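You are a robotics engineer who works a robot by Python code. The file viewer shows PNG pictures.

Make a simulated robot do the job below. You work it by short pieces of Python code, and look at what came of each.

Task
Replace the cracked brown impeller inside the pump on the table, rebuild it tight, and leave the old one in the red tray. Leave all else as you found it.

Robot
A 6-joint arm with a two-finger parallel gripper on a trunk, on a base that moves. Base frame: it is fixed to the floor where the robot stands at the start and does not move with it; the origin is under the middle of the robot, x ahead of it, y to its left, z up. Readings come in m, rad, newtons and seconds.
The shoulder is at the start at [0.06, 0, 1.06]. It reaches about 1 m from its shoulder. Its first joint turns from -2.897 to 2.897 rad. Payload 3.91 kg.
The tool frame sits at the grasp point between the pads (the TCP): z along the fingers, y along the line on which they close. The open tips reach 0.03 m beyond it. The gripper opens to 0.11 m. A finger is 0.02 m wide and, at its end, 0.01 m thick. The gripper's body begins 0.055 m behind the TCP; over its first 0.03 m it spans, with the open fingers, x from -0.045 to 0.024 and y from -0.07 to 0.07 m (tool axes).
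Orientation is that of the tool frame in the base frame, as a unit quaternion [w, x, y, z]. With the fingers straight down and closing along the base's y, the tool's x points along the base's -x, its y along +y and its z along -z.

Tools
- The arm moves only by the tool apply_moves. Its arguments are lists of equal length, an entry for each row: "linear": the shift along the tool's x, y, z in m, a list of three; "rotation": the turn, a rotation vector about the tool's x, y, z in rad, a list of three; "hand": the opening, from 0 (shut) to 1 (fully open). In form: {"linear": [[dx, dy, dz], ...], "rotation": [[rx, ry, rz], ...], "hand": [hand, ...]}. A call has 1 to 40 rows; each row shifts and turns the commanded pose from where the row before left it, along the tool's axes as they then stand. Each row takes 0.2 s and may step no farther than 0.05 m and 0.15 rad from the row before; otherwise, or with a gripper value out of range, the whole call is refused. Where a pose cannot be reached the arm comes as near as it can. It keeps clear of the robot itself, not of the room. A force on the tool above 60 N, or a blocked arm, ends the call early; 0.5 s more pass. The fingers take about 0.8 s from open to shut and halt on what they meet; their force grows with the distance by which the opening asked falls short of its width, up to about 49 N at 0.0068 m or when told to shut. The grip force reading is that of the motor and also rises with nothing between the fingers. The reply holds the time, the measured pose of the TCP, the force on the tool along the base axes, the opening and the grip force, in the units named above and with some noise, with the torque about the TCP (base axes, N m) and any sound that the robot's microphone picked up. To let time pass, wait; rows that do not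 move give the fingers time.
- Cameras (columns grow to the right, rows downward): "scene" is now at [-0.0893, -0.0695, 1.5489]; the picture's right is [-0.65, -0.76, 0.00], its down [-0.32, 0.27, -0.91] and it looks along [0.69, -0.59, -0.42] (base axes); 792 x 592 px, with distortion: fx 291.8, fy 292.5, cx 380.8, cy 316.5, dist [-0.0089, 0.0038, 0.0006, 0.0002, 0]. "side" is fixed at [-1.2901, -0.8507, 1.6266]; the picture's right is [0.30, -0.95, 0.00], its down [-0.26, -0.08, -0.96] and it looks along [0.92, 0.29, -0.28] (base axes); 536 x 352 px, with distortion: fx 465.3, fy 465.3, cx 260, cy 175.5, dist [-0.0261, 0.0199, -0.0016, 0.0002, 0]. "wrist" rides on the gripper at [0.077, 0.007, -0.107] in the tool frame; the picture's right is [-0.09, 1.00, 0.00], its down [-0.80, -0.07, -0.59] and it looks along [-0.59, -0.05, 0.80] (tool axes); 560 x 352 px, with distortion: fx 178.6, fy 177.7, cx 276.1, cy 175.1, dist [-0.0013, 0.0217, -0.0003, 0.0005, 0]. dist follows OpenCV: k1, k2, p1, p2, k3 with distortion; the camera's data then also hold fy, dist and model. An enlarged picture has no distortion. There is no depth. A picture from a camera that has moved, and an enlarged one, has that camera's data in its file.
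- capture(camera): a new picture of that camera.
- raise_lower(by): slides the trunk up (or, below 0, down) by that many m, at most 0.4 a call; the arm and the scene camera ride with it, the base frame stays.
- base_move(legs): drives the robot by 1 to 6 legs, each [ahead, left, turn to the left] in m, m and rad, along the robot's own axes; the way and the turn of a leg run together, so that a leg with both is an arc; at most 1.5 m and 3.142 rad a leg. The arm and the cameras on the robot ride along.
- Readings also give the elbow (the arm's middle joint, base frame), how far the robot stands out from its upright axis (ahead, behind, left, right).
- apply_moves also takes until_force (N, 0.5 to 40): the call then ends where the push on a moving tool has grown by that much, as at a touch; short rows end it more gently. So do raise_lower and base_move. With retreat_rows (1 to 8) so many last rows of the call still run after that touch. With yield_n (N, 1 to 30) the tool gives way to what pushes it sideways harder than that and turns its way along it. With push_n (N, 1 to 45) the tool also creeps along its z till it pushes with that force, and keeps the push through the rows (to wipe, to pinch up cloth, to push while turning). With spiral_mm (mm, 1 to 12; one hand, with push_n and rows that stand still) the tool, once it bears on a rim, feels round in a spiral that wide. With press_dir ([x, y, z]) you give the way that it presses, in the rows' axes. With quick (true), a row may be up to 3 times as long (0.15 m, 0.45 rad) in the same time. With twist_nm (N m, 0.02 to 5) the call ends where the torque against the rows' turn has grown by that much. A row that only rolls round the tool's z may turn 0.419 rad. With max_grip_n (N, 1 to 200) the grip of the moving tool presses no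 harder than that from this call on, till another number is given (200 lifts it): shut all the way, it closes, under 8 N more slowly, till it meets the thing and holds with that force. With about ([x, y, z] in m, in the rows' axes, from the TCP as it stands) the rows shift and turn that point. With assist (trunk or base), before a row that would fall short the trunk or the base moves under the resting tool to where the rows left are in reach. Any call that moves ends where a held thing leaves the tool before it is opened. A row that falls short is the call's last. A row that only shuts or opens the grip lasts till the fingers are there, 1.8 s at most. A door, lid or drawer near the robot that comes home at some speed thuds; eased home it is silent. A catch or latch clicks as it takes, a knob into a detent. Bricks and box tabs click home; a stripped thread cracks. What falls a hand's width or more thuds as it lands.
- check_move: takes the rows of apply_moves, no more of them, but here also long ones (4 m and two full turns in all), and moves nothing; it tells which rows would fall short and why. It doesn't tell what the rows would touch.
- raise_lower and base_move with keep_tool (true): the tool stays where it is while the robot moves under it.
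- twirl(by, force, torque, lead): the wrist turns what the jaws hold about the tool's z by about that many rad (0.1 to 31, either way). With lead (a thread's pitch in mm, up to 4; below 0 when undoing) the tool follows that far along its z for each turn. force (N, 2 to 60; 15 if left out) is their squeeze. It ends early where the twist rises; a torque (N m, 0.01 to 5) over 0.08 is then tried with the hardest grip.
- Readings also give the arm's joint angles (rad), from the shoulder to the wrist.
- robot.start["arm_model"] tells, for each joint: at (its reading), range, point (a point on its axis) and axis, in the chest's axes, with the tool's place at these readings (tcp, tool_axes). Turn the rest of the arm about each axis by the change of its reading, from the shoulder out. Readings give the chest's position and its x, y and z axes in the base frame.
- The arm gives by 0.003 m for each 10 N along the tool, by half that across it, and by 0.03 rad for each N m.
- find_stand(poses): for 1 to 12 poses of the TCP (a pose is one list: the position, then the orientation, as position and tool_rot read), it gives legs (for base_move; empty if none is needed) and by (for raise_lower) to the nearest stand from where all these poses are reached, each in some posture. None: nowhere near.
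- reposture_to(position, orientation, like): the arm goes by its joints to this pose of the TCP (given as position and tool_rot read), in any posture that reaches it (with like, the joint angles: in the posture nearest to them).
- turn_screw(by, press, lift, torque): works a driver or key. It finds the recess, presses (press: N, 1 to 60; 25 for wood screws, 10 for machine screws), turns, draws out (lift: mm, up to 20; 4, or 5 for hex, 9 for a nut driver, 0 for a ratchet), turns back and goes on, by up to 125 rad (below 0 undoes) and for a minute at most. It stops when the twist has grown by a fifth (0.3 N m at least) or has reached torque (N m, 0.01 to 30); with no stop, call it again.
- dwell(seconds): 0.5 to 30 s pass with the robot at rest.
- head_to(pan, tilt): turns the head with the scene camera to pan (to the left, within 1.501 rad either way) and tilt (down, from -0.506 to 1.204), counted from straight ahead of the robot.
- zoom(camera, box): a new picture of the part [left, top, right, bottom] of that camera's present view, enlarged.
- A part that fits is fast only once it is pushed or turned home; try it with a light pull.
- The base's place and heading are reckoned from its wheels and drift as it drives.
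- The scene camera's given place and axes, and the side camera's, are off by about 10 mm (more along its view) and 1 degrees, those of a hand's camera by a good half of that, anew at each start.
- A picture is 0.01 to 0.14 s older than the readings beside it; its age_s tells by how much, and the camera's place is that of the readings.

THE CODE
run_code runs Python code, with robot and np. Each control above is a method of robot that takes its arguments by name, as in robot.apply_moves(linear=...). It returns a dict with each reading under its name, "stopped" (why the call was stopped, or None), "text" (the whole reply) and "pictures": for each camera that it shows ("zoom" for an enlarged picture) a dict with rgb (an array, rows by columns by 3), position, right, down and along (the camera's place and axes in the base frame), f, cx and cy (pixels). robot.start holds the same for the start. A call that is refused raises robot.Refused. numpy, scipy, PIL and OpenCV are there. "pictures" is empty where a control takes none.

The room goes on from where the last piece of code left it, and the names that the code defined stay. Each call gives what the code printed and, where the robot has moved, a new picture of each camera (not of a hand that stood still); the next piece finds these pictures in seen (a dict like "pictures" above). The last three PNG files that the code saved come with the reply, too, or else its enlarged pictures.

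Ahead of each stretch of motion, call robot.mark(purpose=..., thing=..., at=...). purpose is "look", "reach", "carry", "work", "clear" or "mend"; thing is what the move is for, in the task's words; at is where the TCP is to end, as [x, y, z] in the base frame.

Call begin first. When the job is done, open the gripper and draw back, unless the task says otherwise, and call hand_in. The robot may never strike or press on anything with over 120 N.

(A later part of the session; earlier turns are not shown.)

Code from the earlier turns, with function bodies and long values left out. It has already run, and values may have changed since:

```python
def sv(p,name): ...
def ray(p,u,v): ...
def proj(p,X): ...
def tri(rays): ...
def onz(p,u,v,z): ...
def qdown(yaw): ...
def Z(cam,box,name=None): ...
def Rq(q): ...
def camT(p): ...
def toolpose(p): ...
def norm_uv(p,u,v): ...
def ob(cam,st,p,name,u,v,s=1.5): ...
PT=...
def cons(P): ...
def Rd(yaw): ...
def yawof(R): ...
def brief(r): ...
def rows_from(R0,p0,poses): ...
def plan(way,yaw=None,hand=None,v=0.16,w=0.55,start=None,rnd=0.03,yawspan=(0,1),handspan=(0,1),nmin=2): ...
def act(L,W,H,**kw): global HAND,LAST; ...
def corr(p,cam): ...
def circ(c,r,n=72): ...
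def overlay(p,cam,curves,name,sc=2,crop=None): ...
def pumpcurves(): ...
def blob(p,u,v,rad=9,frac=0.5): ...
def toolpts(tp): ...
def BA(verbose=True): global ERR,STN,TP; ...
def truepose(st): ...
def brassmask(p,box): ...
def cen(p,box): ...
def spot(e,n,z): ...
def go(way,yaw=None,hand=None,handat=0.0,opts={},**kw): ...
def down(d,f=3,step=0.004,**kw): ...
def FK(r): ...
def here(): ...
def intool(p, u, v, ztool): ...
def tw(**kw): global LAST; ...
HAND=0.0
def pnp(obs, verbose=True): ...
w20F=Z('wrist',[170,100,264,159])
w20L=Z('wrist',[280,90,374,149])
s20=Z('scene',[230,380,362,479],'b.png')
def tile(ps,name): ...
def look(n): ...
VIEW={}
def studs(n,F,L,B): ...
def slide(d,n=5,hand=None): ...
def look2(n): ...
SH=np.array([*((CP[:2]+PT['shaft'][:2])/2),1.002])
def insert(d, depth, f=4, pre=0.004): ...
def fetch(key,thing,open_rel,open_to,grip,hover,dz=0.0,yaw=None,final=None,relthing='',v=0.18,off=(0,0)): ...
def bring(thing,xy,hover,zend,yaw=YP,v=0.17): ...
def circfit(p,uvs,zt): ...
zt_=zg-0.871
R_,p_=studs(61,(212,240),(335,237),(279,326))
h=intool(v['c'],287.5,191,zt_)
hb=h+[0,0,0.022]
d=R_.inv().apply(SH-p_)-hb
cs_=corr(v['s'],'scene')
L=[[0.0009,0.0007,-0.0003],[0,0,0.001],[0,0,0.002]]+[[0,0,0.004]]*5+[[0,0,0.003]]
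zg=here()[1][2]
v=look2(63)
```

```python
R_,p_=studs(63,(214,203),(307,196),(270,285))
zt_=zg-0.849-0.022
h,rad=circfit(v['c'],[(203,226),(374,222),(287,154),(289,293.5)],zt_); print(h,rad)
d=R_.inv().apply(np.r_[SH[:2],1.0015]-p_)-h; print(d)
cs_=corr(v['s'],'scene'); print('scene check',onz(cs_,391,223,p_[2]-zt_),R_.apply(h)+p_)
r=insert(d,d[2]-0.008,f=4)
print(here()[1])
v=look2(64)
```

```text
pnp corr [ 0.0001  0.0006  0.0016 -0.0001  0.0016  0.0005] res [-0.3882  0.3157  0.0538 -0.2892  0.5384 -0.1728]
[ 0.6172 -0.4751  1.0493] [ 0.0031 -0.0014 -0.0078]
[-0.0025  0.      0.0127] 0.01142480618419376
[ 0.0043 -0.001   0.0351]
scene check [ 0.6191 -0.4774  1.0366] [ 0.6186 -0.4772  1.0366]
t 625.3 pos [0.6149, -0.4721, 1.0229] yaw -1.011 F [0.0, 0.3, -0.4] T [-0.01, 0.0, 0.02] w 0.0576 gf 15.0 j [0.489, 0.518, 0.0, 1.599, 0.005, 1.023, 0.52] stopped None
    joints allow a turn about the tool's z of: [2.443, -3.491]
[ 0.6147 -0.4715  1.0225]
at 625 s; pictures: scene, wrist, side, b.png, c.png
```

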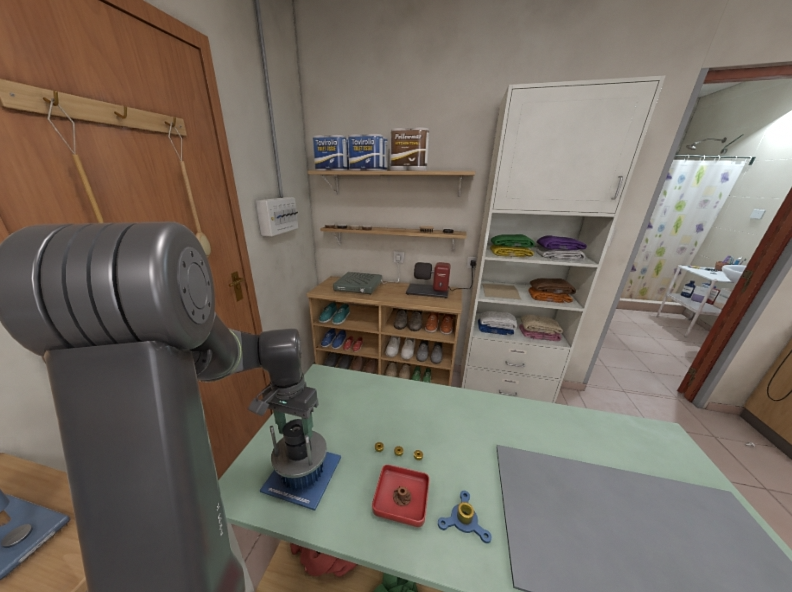

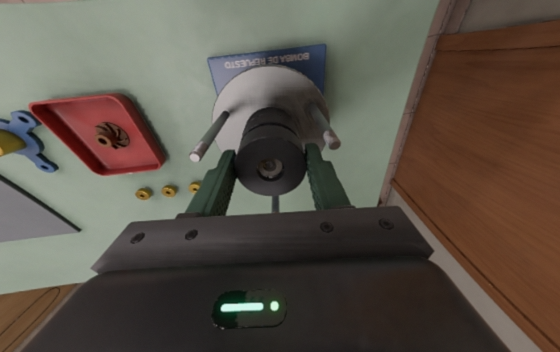

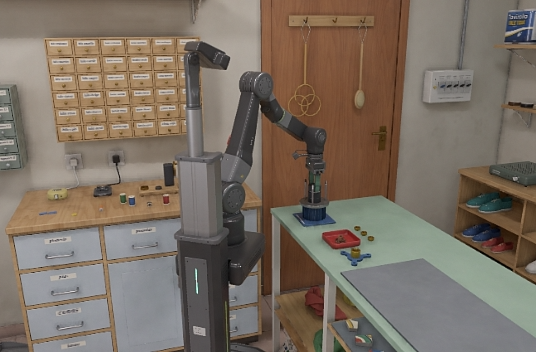

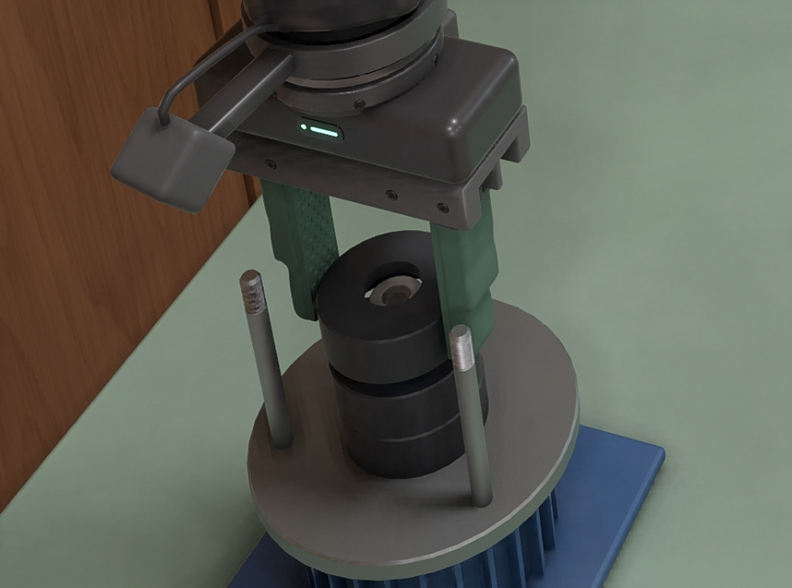

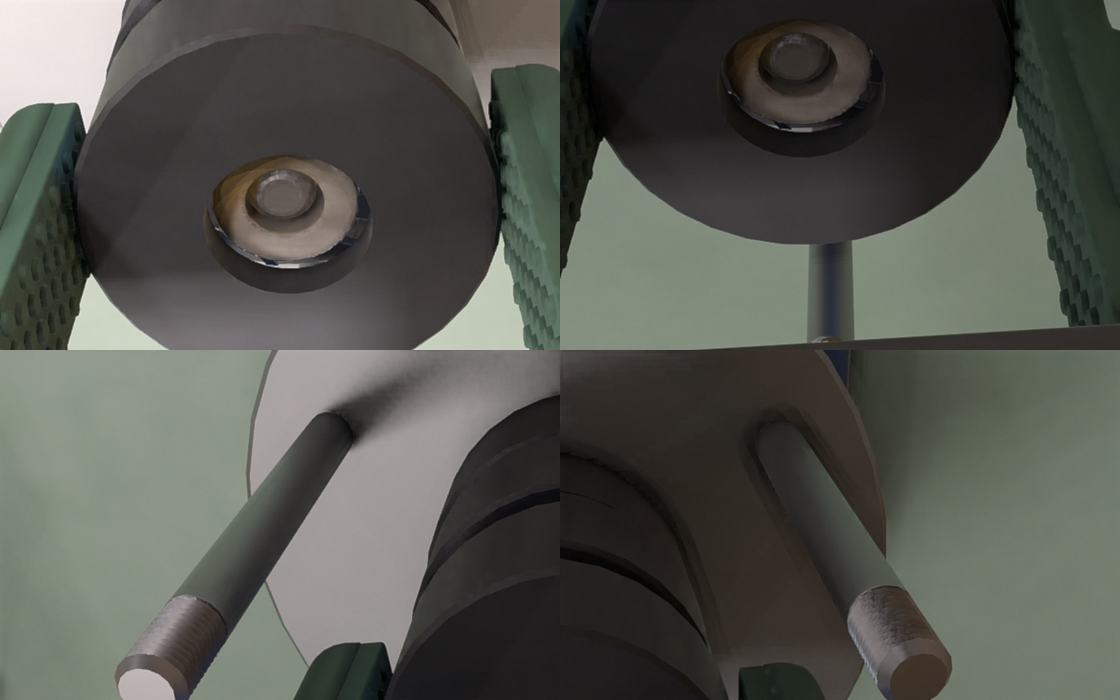

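```python
R_,p_=here()
sh=intool(v['c'],284,195,p_[2]-1.002); hb_=intool(v['c'],285.5,202,p_[2]-1.003); print(sh,hb_,h)
d=(sh+hb_)/2-h; print(d)
L=[[float(d[0]),float(d[1]),0.001],[0,0,0.002]]+[[0,0,0.003]]*3+[[0,0,0.002]]
r=act(L,[[0,0,0]]*len(L),[HAND]*len(L),until_force=6)
print(here()[1])
w65=Z('wrist',[222,132,316,200],'a.png')
s65=Z('scene',[230,380,362,479],'b.png')
```

```text
[-0.0024 -0.0008  0.0205] [-0.0029 -0.0006  0.0195] [-0.0025  0.      0.0127]
[-0.0001 -0.0007  0.0073]
t 627.0 pos [0.6149, -0.4745, 1.0146] yaw -1.011 F [0.2, 0.0, -0.9] T [-0.02, -0.02, 0.0] w 0.0576 gf 14.6 j [0.492, 0.531, 0.0, 1.609, 0.005, 1.002, 0.517] stopped stopped in row 6: the force on the tool changed by as much as was asked; the commanded pose now lies on the row's line, as far along as the tool got
    joints allow a turn about the tool's z of: [2.443, -3.491]
    stopped in row 6: the force on the tool changed by as much as was asked; the commanded pose now lies on the row's line, as far along as the tool got
[ 0.6143 -0.4737  1.0146]
at 627 s; pictures: scene, wrist, side, a.png, b.png
```

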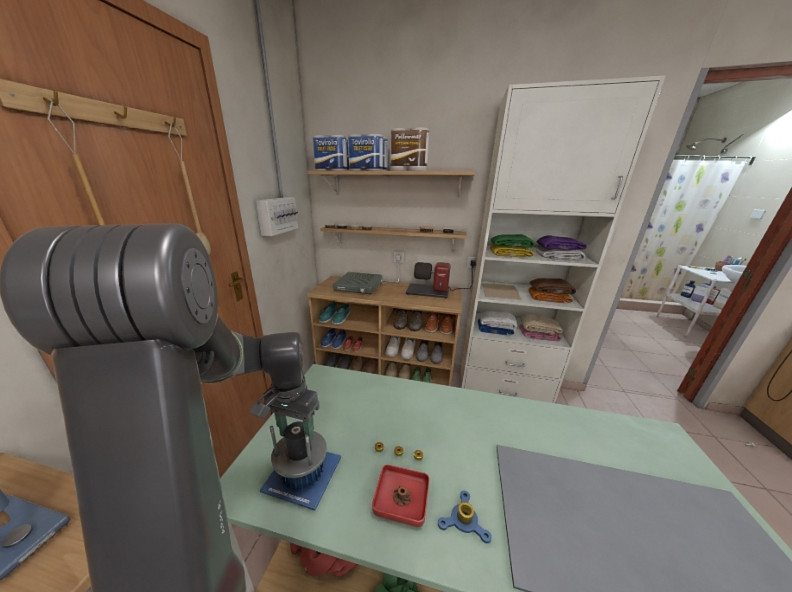

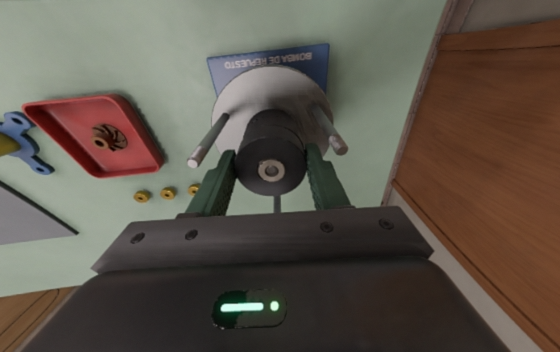

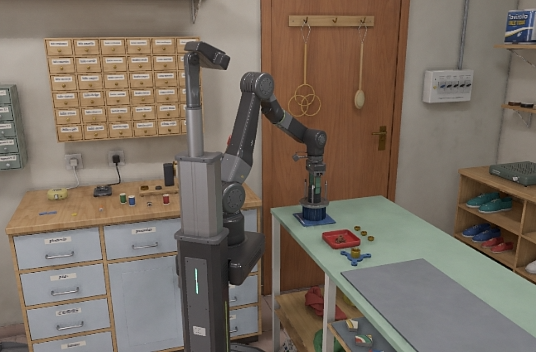

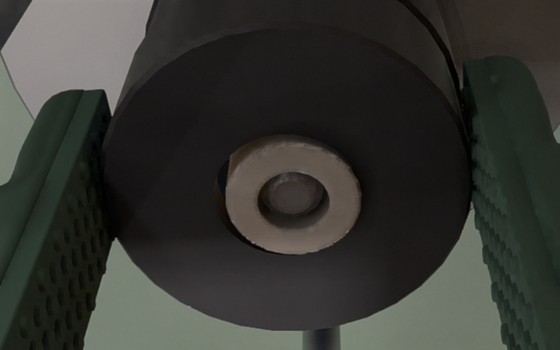

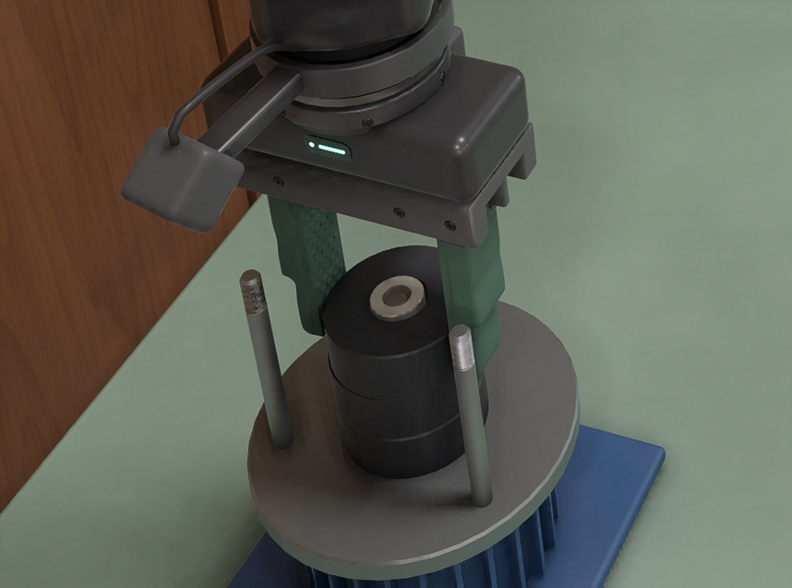

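```python
robot.mark(purpose='work',thing='top stage casing of the pump',at=[0.615,-0.4733,1.014])
r=act([[0.0,0.0006,0.0],[0,0,0.0006]],[[0,0,0]]*2,[HAND]*2)
r=fetch('head','pump head',0.074,0.052,25,None,dz=0.0,relthing='top stage casing of the pump',off=(0.0005,0.0005))
zg=here()[1][2]
s66=Z('scene',[230,380,362,479])
r=bring('pump head',SH[:2]+[0.0,-0.001],1.082,1.0455)
w67=Z('wrist',[190,95,350,200],'a.png')
w67F=Z('wrist',[170,100,264,159]);w67L=Z('wrist',[280,90,374,149]); w67B=Z('wrist',[230,160,324,219])
s67=Z('scene',[230,380,362,479],'b.png')
tile([w67F,w67L,w20F,w20L],'c.png')
```

```text
t 627.7 pos [0.6149, -0.4739, 1.0132] yaw -1.011 F [0.1, 1.0, 2.8] T [-0.04, -0.02, 0.03] w 0.0576 gf 14.4 j [0.489, 0.532, 0.0, 1.607, 0.003, 1.0, 0.52] stopped None
    joints allow a turn about the tool's z of: [2.443, -3.491]
t 628.5 pos [0.6144, -0.4729, 1.0131] yaw -1.011 F [0.0, -0.2, -0.4] T [0.0, 0.03, 0.02] w 0.0748 gf 0.1 j [0.49, 0.532, 0.0, 1.609, 0.003, 1.0, 0.52] stopped None
    mean force: [0.09, 0.28, 1.07]
    joints allow a turn about the tool's z of: [2.443, -3.491]
t 633.6 pos [0.2831, -0.6998, 0.8902] yaw -0.997 F [0.0, 0.3, 0.5] T [-0.01, 0.02, 0.0] w 0.0566 gf 0.1 j [1.367, 0.815, 0.0, 1.559, 0.003, 0.773, -0.37] stopped None
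    joints allow a turn about the tool's z of: [3.316, -2.618]
t 635.0 pos [0.2832, -0.6996, 0.8904] yaw -0.999 F [1.5, -1.2, 1.7] T [-0.03, 0.02, -0.01] w 0.0335 gf 24.7 j [1.365, 0.813, 0.0, 1.564, -0.005, 0.77, -0.361] stopped None
    mean force: [0.28, 0.02, 0.38]
    joints allow a turn about the tool's z of: [3.316, -2.618]
[ 0.2826 -0.6987  0.8912]
t 639.5 pos [0.6172, -0.4744, 1.0829] yaw -0.999 F [-0.1, -0.2, -3.5] T [-0.01, -0.01, -0.03] w 0.0335 gf 24.9 j [0.489, 0.44, 0.0, 1.517, 0.0, 1.185, 0.511] stopped None
    joints allow a turn about the tool's z of: [2.443, -3.491]
[ 0.6169 -0.4739  1.0826]
at 639 s; pictures: scene, wrist, side, a.png, b.png, c.png
```

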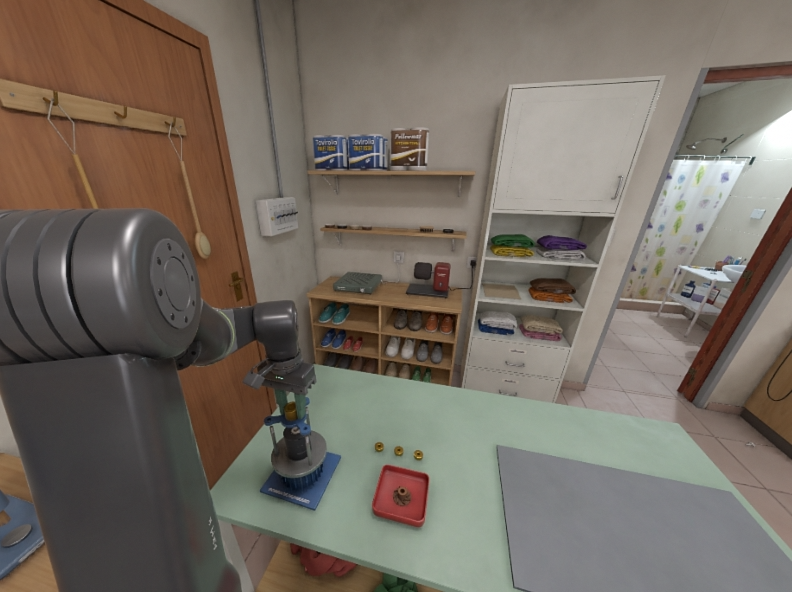

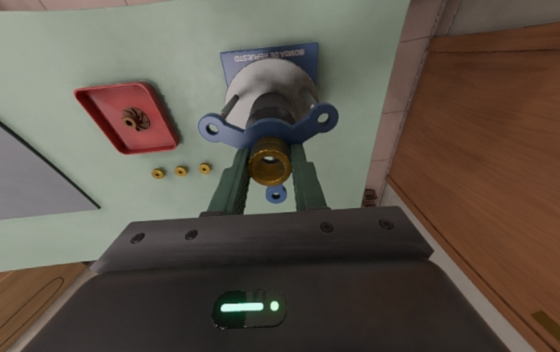

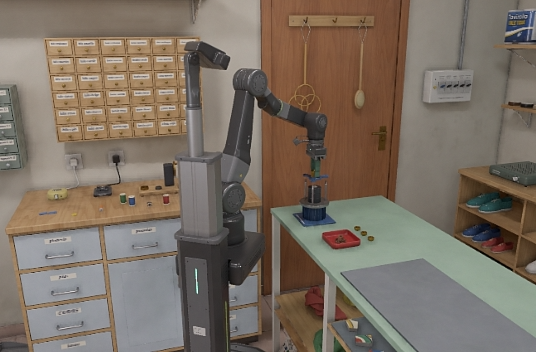

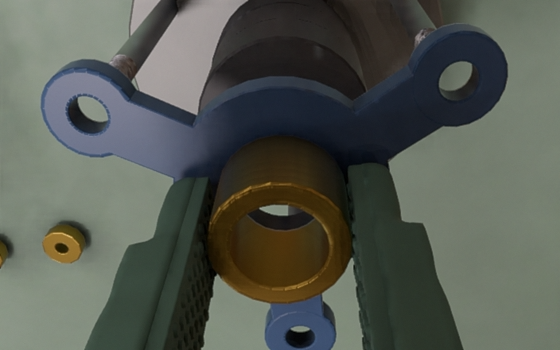

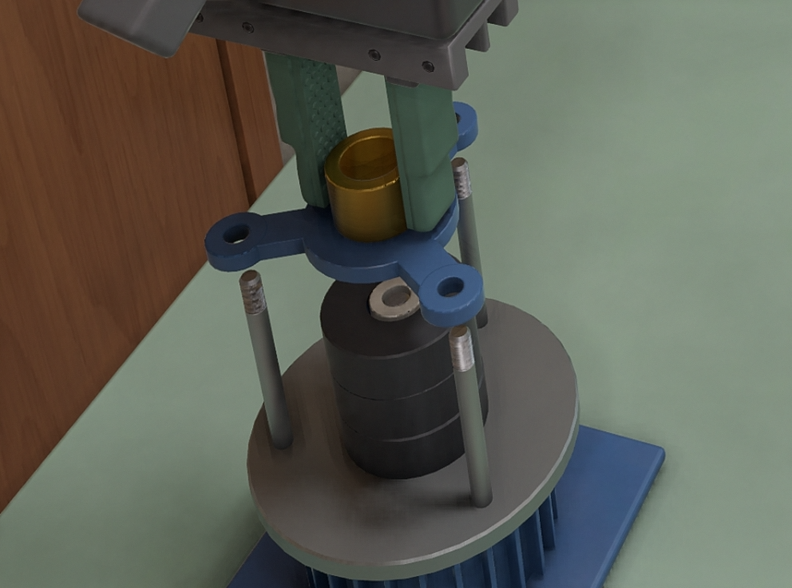

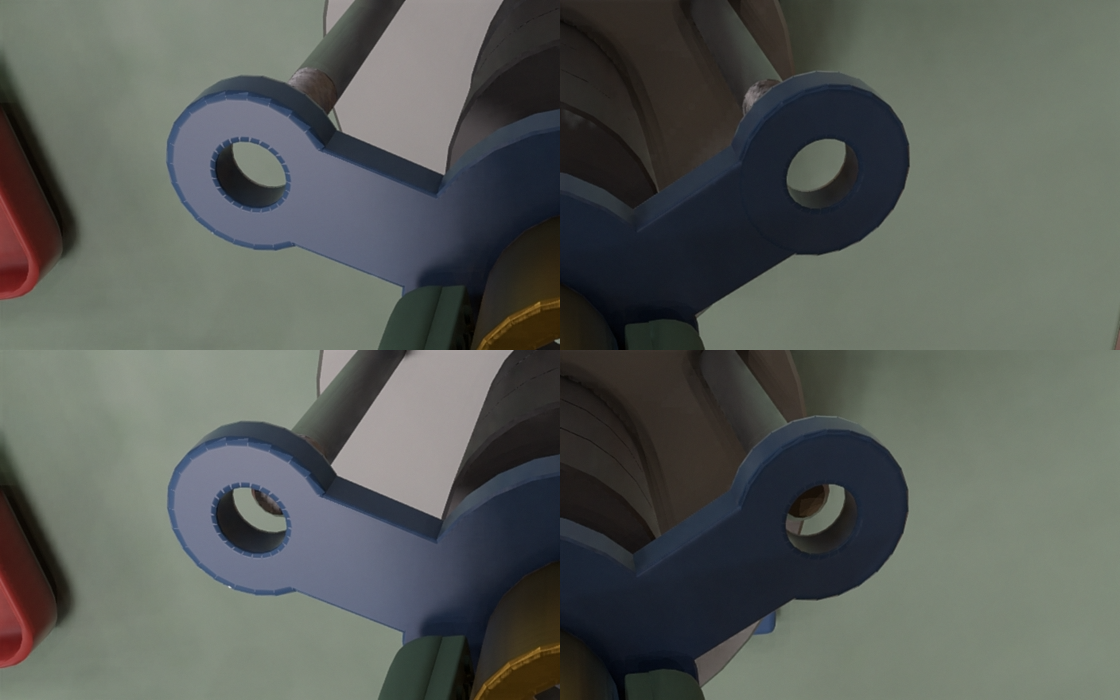

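```python
R_,p_=here()
cs_=corr(s67,'scene')
zh=p_[2]-0.0350
print('holes',onz(cs_,236,234,zh),onz(cs_,450.5,287,zh))
print('studs',onz(cs_,250.5,274,1.0255),onz(cs_,460.5,330,1.0255),PT['nutL'],PT['nutF'])
c20=corr(s20,'scene'); print('ref holes',onz(c20,243.5,255,1.0372),onz(c20,456,307,1.0372))
hF=intool(w67F,251,174,0.035);hL=intool(w67L,262,174,0.035); print(hF,hL,np.linalg.norm(hF-hL))
print('by pose',R_.apply(hL)+p_,R_.apply(hF)+p_)
print('ref in hand',intool(w20F,251,170,0.0361),intool(w20L,262,169,0.0361))
cv=[np.vstack([circ(PT[k]-[0,0,dz],0.004,16) for dz in (0.013,0.03,0.05,0.07,0.09)]) for k in('nutF','nutL')]
w67w=Z('wrist',[200,70,340,158]); overlay(w67w,'wrist',cv,'a.png')
```

```text
holes [ 0.6404 -0.4264  1.0476] [ 0.5644 -0.4754  1.0476]
studs [ 0.6409 -0.4287  1.0255] [ 0.5641 -0.4768  1.0255] [ 0.6399 -0.428   1.0253] [ 0.5636 -0.4762  1.0257]
ref holes [ 0.6395 -0.4273  1.0372] [ 0.5643 -0.4764  1.0372]
[ 0.0266 -0.0449  0.035 ] [0.0269 0.0446 0.035 ] 0.08945022217037017
by pose [ 0.6398 -0.4272  1.0475] [ 0.5647 -0.4759  1.0477]
ref in hand [ 0.0267 -0.0452  0.0361] [0.0271 0.0448 0.0361]
at 639 s; pictures: a.png
```

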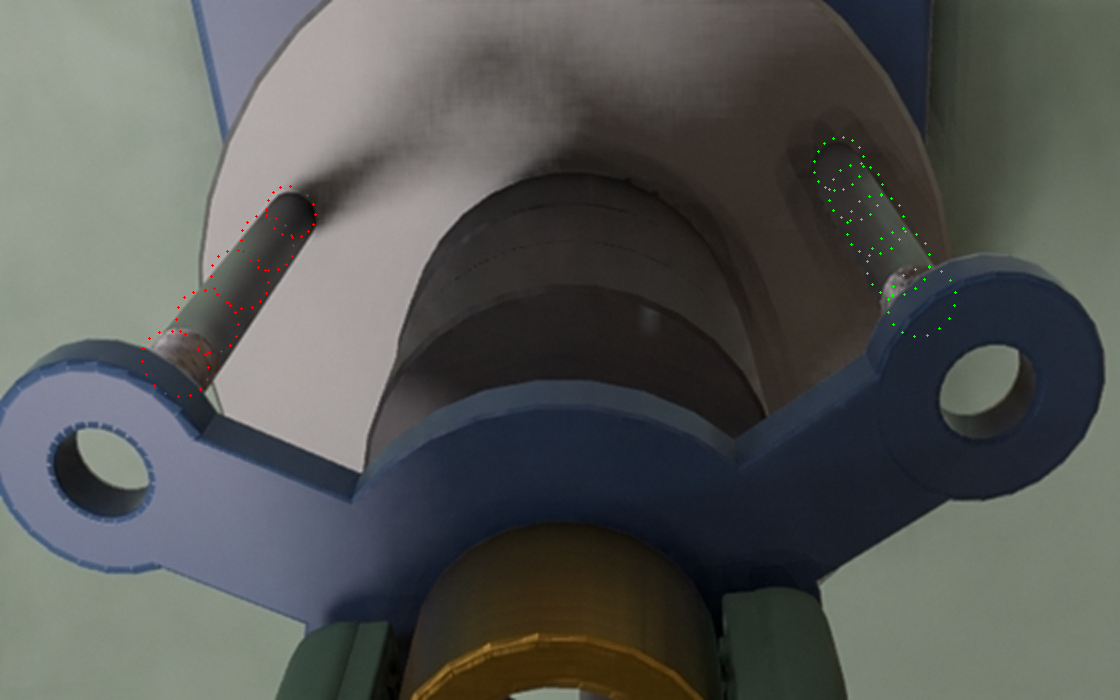

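```python
d=R_.inv().apply([-0.0001,-0.0008,0])
r=insert(d,p_[2]-1.0445+0.006,f=6)
print(here()[1])
w68=Z('wrist',[190,95,350,200],'a.png')
s68=Z('scene',[230,380,362,479],'b.png')
d68=Z('side',[270,150,360,210],'c.png')
```

```text
t 642.3 pos [0.6163, -0.4768, 1.044] yaw -1.008 F [-0.7, -0.3, -4.1] T [0.01, -0.01, 0.0] w 0.0335 gf 25.2 j [0.494, 0.492, 0.0, 1.566, 0.0, 1.084, 0.515] stopped stopped in row 11: the force on the tool changed by as much as was asked; the commanded pose now lies on the row's line, as far along as the tool got
    joints allow a turn about the tool's z of: [2.443, -3.491]
    stopped in row 11: the force on the tool changed by as much as was asked; the commanded pose now lies on the row's line, as far along as the tool got
[ 0.616  -0.4766  1.0439]
at 642 s; pictures: scene, wrist, side, a.png, b.png, c.png
```

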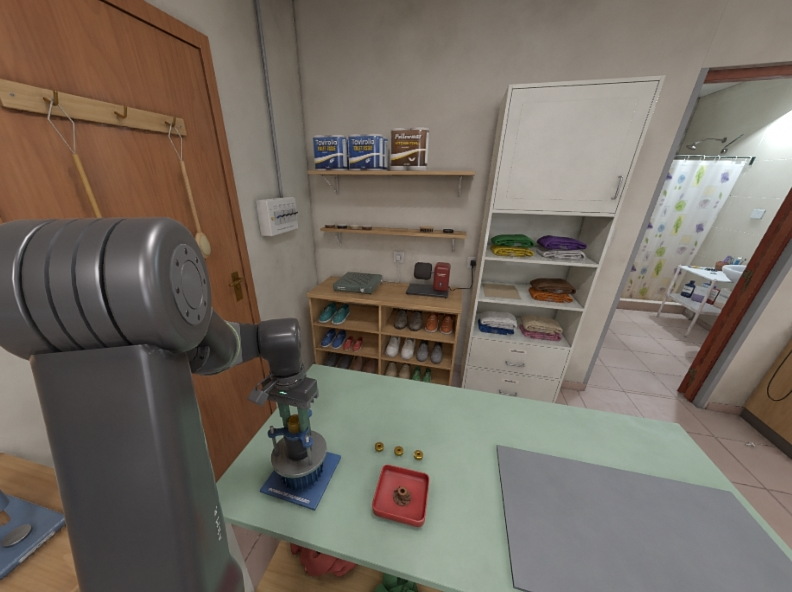

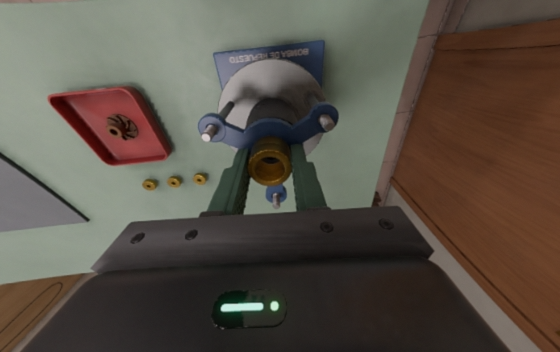

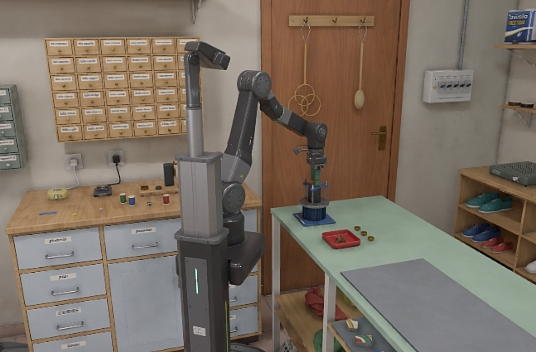

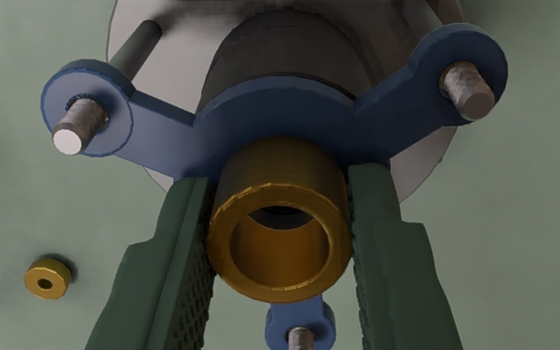

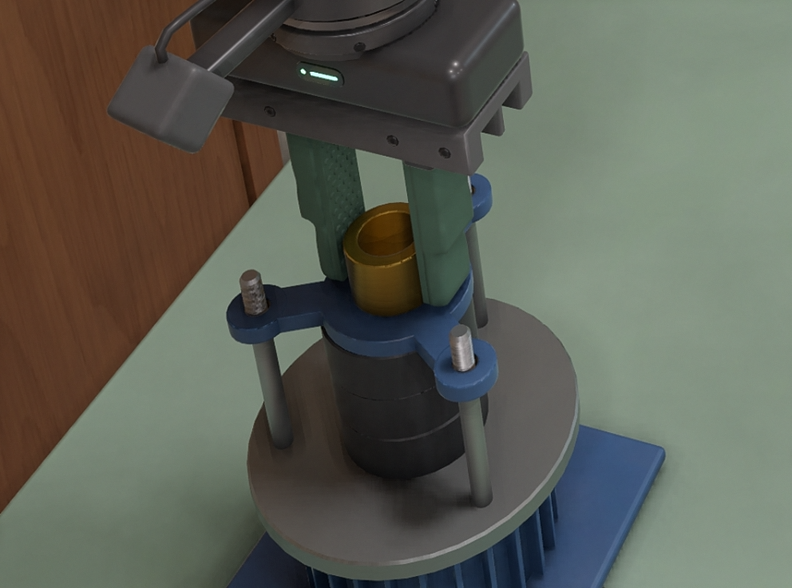

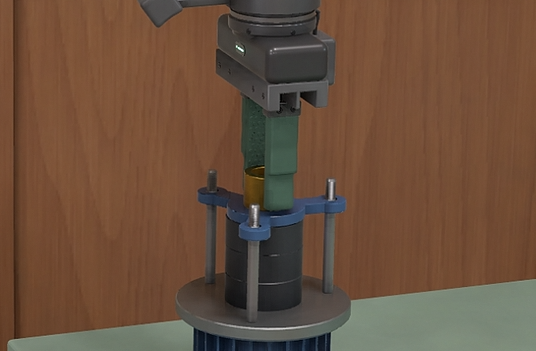

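```python
r=fetch('nutL','left thumb nut of the pump',0.052,0.038,15,None,dz=0.0005,relthing='pump head',off=(0.0,0.0005),v=0.15)
zg=here()[1][2]
w69=Z('wrist',[222,132,316,191],'a.png')
r=bring('left thumb nut of the pump',PT['nutL'][:2]+[-0.0007,-0.0007],1.069,1.049,yaw=1.08,v=0.15)
def look3(n,boxes):
    d={}
    d['s']=Z('scene',[230,375,362,474],'b.png')
    d['c']=Z('wrist',[222,125,316,184])
    d['1']=Z('wrist',boxes[0]);d['2']=Z('wrist',boxes[1]);d['3']=Z('wrist',boxes[2])
    tile([d['c'],d['3'],d['1'],d['2']],'c.png'); VIEW[n]=d; return d
v=look3(70,[[150,18,244,77],[275,3,369,62],[215,55,309,114]])
```

```text
t 643.1 pos [0.6167, -0.4756, 1.0442] yaw -1.008 F [-0.3, 0.5, -0.4] T [0.02, 0.01, 0.02] w 0.0518 gf 0.0 j [0.49, 0.492, 0.0, 1.566, 0.0, 1.084, 0.517] stopped None
    mean force: [-0.24, 0.1, -1.3]
    joints allow a turn about the tool's z of: [2.443, -3.491]
t 648.9 pos [0.5478, -0.6758, 0.8851] yaw 0.599 F [0.6, 0.3, 0.1] T [0.01, 0.0, -0.01] w 0.0375 gf 0.1 j [0.885, 0.916, 0.0, 1.354, 0.002, 0.871, -1.487] stopped None
    joints allow a turn about the tool's z of: [4.363, -1.396]
t 650.6 pos [0.5478, -0.6746, 0.8845] yaw 0.599 F [-0.4, -0.8, 0.0] T [0.0, 0.01, 0.01] w 0.0234 gf 14.1 j [0.887, 0.916, 0.0, 1.354, 0.003, 0.867, -1.491] stopped None
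    mean force: [-0.17, 0.26, -0.11]
    joints allow a turn about the tool's z of: [4.363, -1.396]
[ 0.5466 -0.6751  0.8845]
t 654.9 pos [0.6398, -0.4281, 1.0677] yaw 1.087 F [0.7, 0.8, -1.6] T [-0.01, -0.04, -0.01] w 0.0234 gf 13.9 j [0.372, 0.447, 0.0, 1.555, -0.002, 1.138, -1.456] stopped None
    joints allow a turn about the tool's z of: [4.363, -1.571]
[ 0.6397 -0.4274  1.0679]
at 655 s; pictures: scene, wrist, side, a.png, b.png, c.png
```

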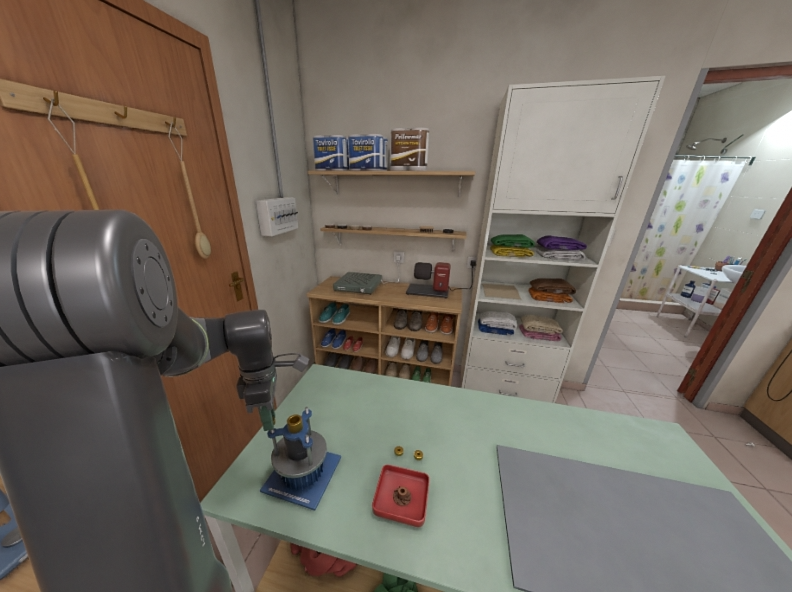

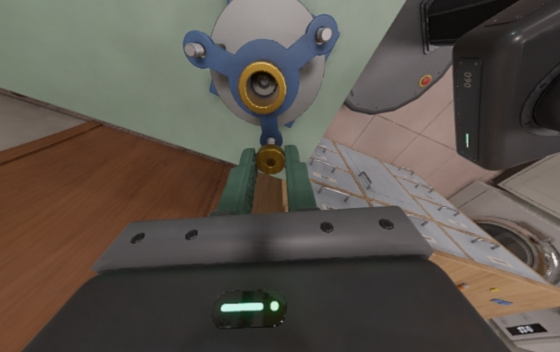

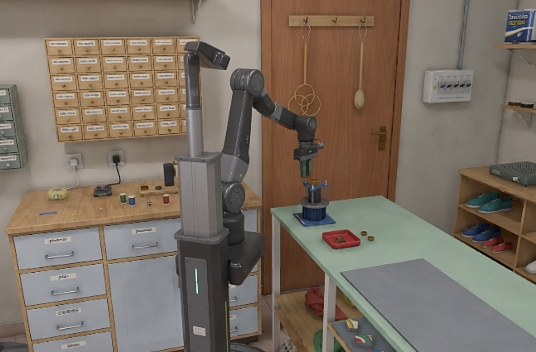

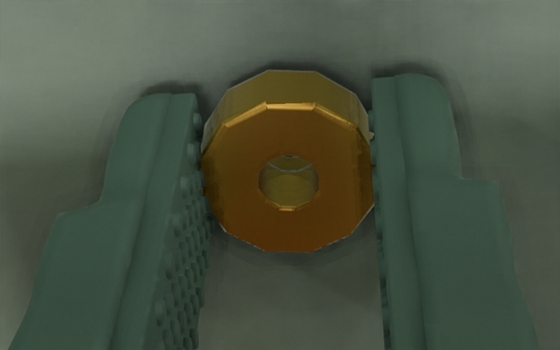

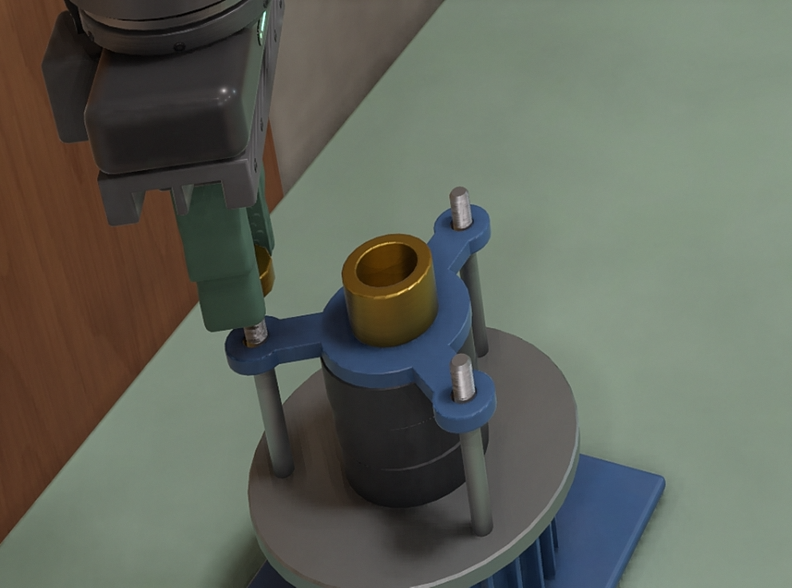

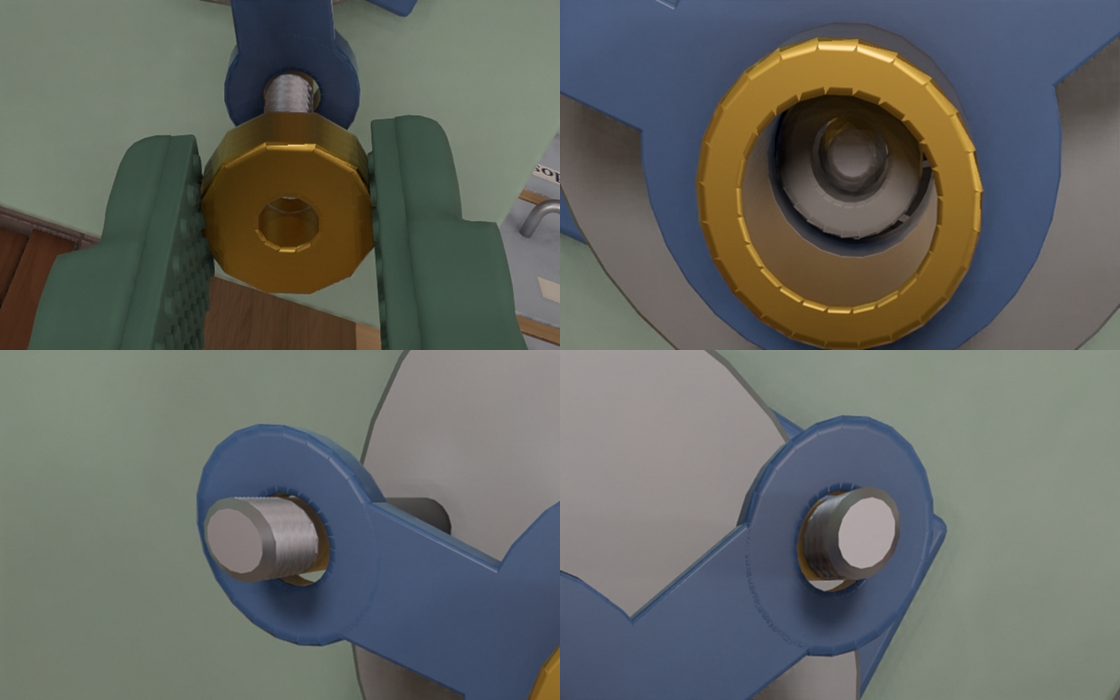

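```python
R_,p_=pnp([(v['1'],PT['nutB'],234,190),(v['2'],PT['nutF'],307,182),(v['3'],PT['shaft'],292,154)])
print(p_,(R_*Rd(1.08).inv()).as_rotvec())
zt_=zg-0.862
h=intool(v['c'],289,222,zt_); print('in hand',h)
d=R_.inv().apply(PT['nutL']-p_)-(h+[0,0,0.013]); print(d)
print('stud edges',intool(v['c'],265,100,p_[2]-1.015),intool(v['c'],315,100,p_[2]-1.015))
```

```text
pnp corr [ 0.0012 -0.0001 -0.0007 -0.0002  0.0006  0.0004] res [-0.2045 -0.7561 -0.6022 -0.1823  1.138   1.2751]
[ 0.6394 -0.4268  1.0683] [0.0019 0.0004 0.0049]
in hand [-0.0013 -0.      0.0225]
[ 0.0022 -0.0009  0.0074]
stud edges [ 0.003  -0.0043  0.0533] [0.0023 0.0038 0.0533]
at 655 s; pictures: none, as the robot has not moved
```

```python
L=[[0.0017,-0.0005,0.001],[0,0,0.003]]+[[0,0,0.003]]*7
r=act(L,[[0,0,0]]*len(L),[HAND]*len(L),until_force=4)
print(here()[1])
w71=Z('wrist',[222,125,316,184],'a.png')
s71=Z('scene',[230,375,362,474],'b.png')
d71=Z('side',[270,150,360,210],'c.png')
```

```text
t 657.0 pos [0.6377, -0.4307, 1.051] yaw 1.087 F [-0.2, -0.3, -0.9] T [0.02, -0.01, 0.0] w 0.0234 gf 13.6 j [0.377, 0.471, 0.0, 1.576, 0.0, 1.093, -1.461] stopped stopped in row 8: the force on the tool changed by as much as was asked; the commanded pose now lies on the row's line, as far along as the tool got
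    joints allow a turn about the tool's z of: [4.363, -1.396]
    stopped in row 8: the force on the tool changed by as much as was asked; the commanded pose now lies on the row's line, as far along as the tool got
[ 0.6387 -0.4297  1.0505]
at 657 s; pictures: scene, wrist, side, a.png, b.png, c.png
```

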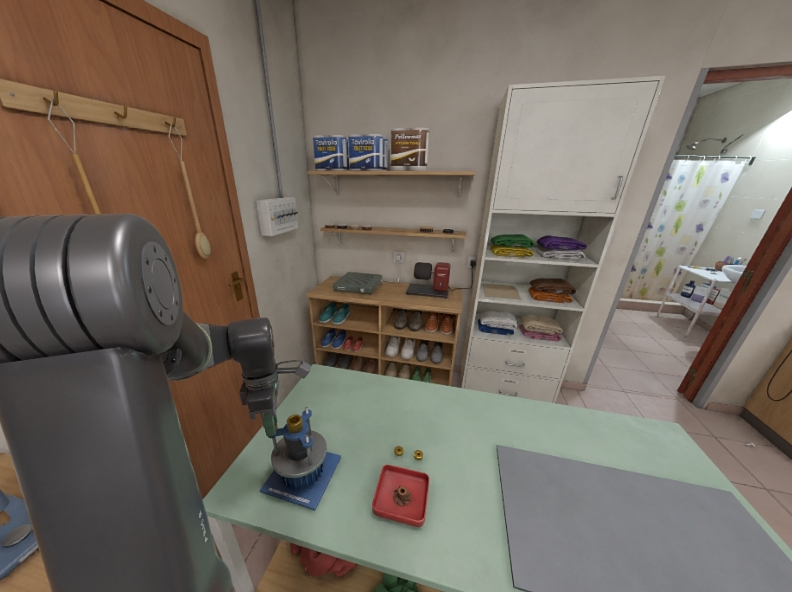

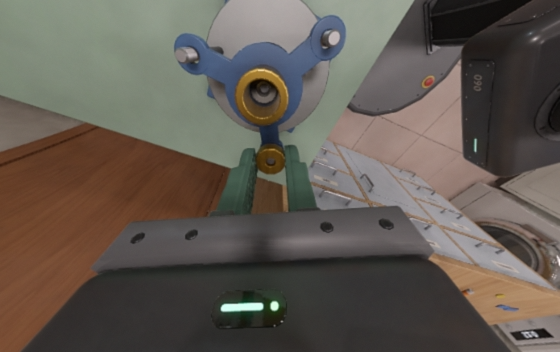

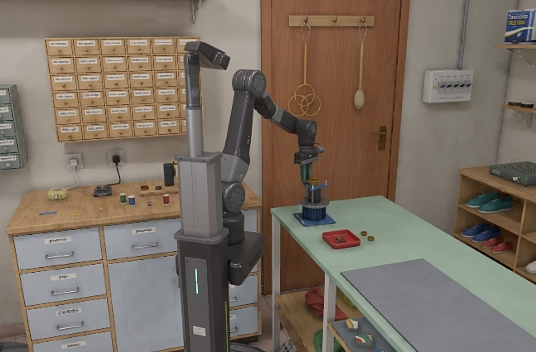

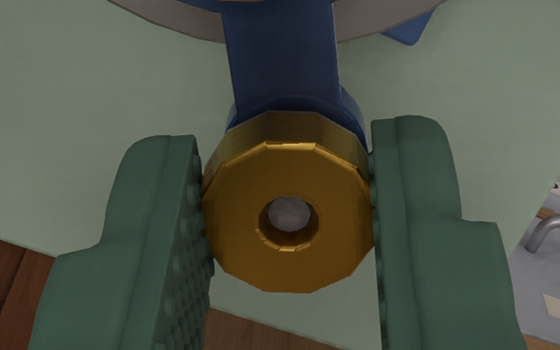

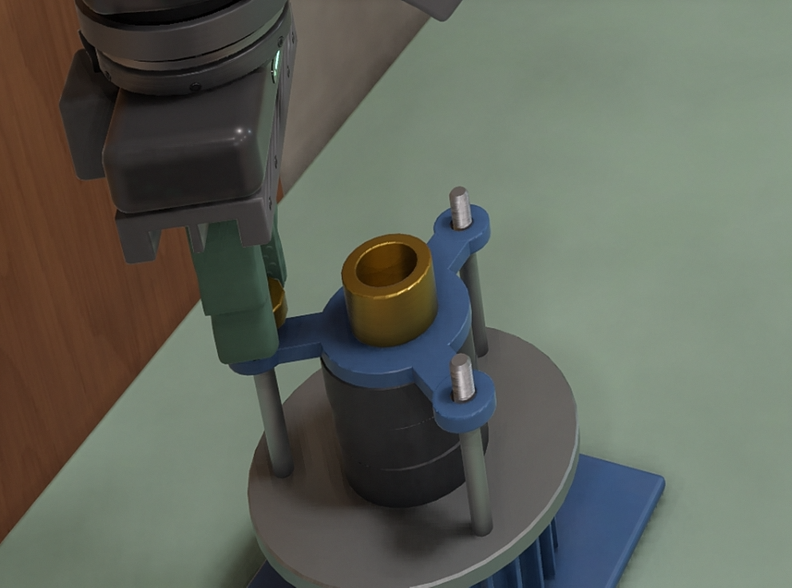

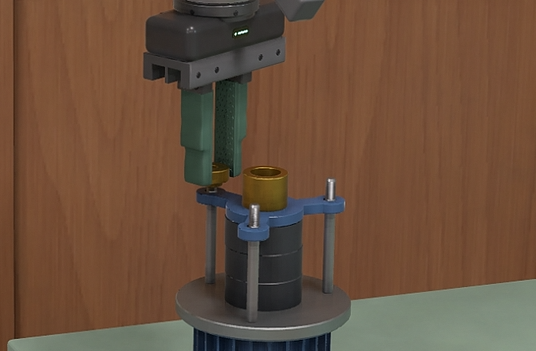

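```python
robot.mark(purpose='work',thing='left thumb nut of the pump',at=[*PT['nutL'][:2],1.045])
r=tw(by=31,force=15,lead=1.25)
print(here()[1])
w72=Z('wrist',[222,125,316,184],'a.png')
s72=Z('scene',[230,375,362,474],'b.png')
d72=Z('side',[270,150,360,210],'c.png')
```

```text
t 718.1 pos [0.6396, -0.4286, 1.0483] yaw -2.955 F [0.4, -0.2, -0.3] T [0.0, 0.02, 0.01] w 0.0375 gf 0.1 j [0.375, 0.475, 0.0, 1.58, -0.002, 1.086, 2.581] stopped None
    mean force: [-0.15, -0.23, -0.44]
    fingers rolled: 19.722
    strokes: 7
[ 0.6396 -0.4283  1.0486]
at 718 s; pictures: scene, wrist, side, a.png, b.png, c.png
```

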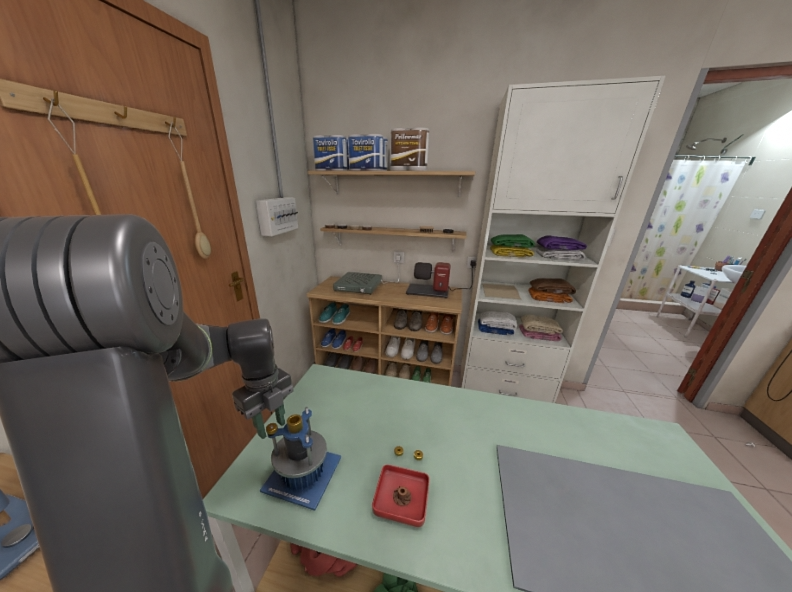

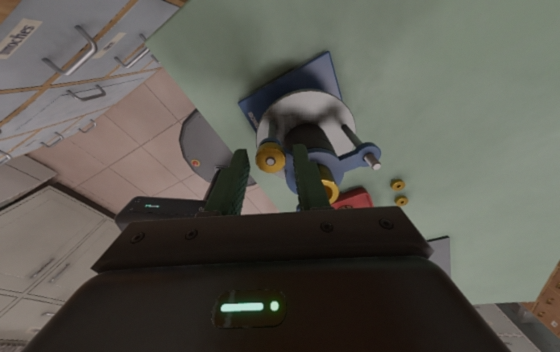

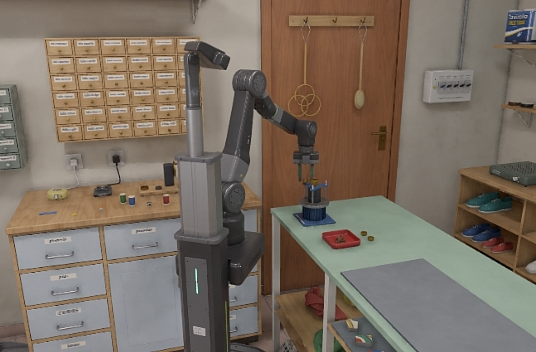

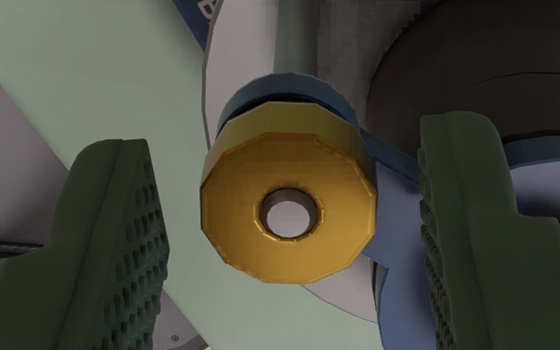

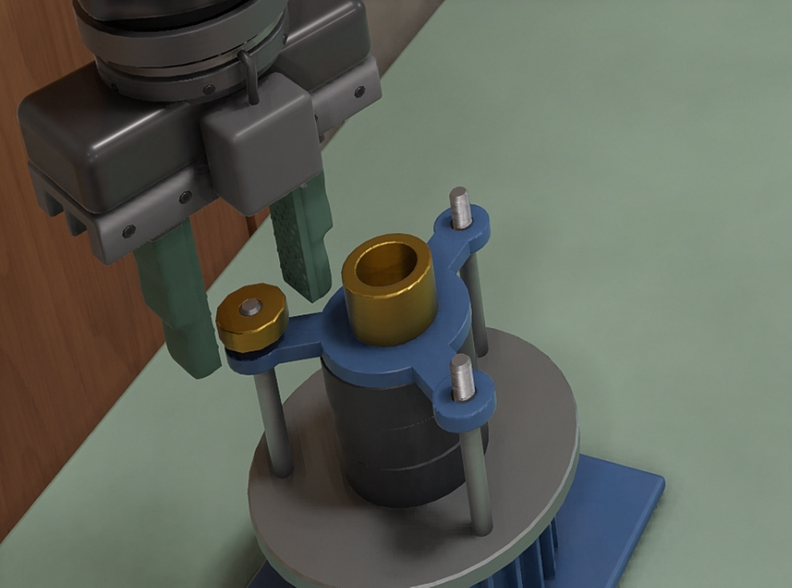

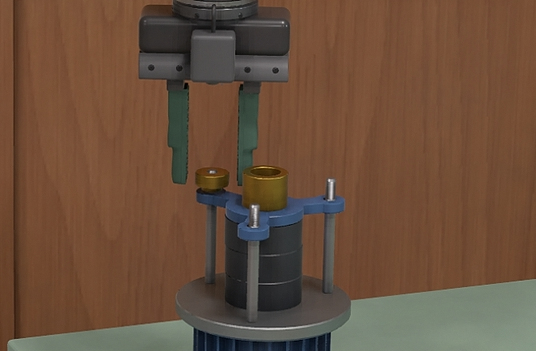

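```python
HAND=0.0375/0.11
r=act([[0,0,0.0032]],[[0,0,0]],[HAND])
r=tw(by=15,force=15,lead=1.25)
print(here()[1])
w73=Z('wrist',[222,125,316,184],'a.png')
s73=Z('scene',[230,375,362,474],'b.png')
d73=Z('side',[270,150,360,210],'c.png')
```

```text
t 718.7 pos [0.6391, -0.43, 1.0454] yaw -2.955 F [-1.0, -0.3, 0.3] T [0.0, -0.02, 0.01] w 0.0375 gf 0.2 j [0.375, 0.478, 0.0, 1.583, -0.002, 1.079, 2.581] stopped None
    joints allow a turn about the tool's z of: [0.349, -5.585]
t 777.8 pos [0.6391, -0.43, 1.0428] yaw -2.255 F [-0.3, -0.2, -0.2] T [-0.01, -0.01, -0.01] w 0.0375 gf 0.0 j [0.372, 0.485, 0.0, 1.587, -0.01, 1.075, 1.888] stopped None
    mean force: [-0.17, 0.09, -0.13]
    fingers rolled: 14.992
    strokes: 6
[ 0.6394 -0.4282  1.0427]
at 778 s; pictures: scene, wrist, side, a.png, b.png, c.png
```

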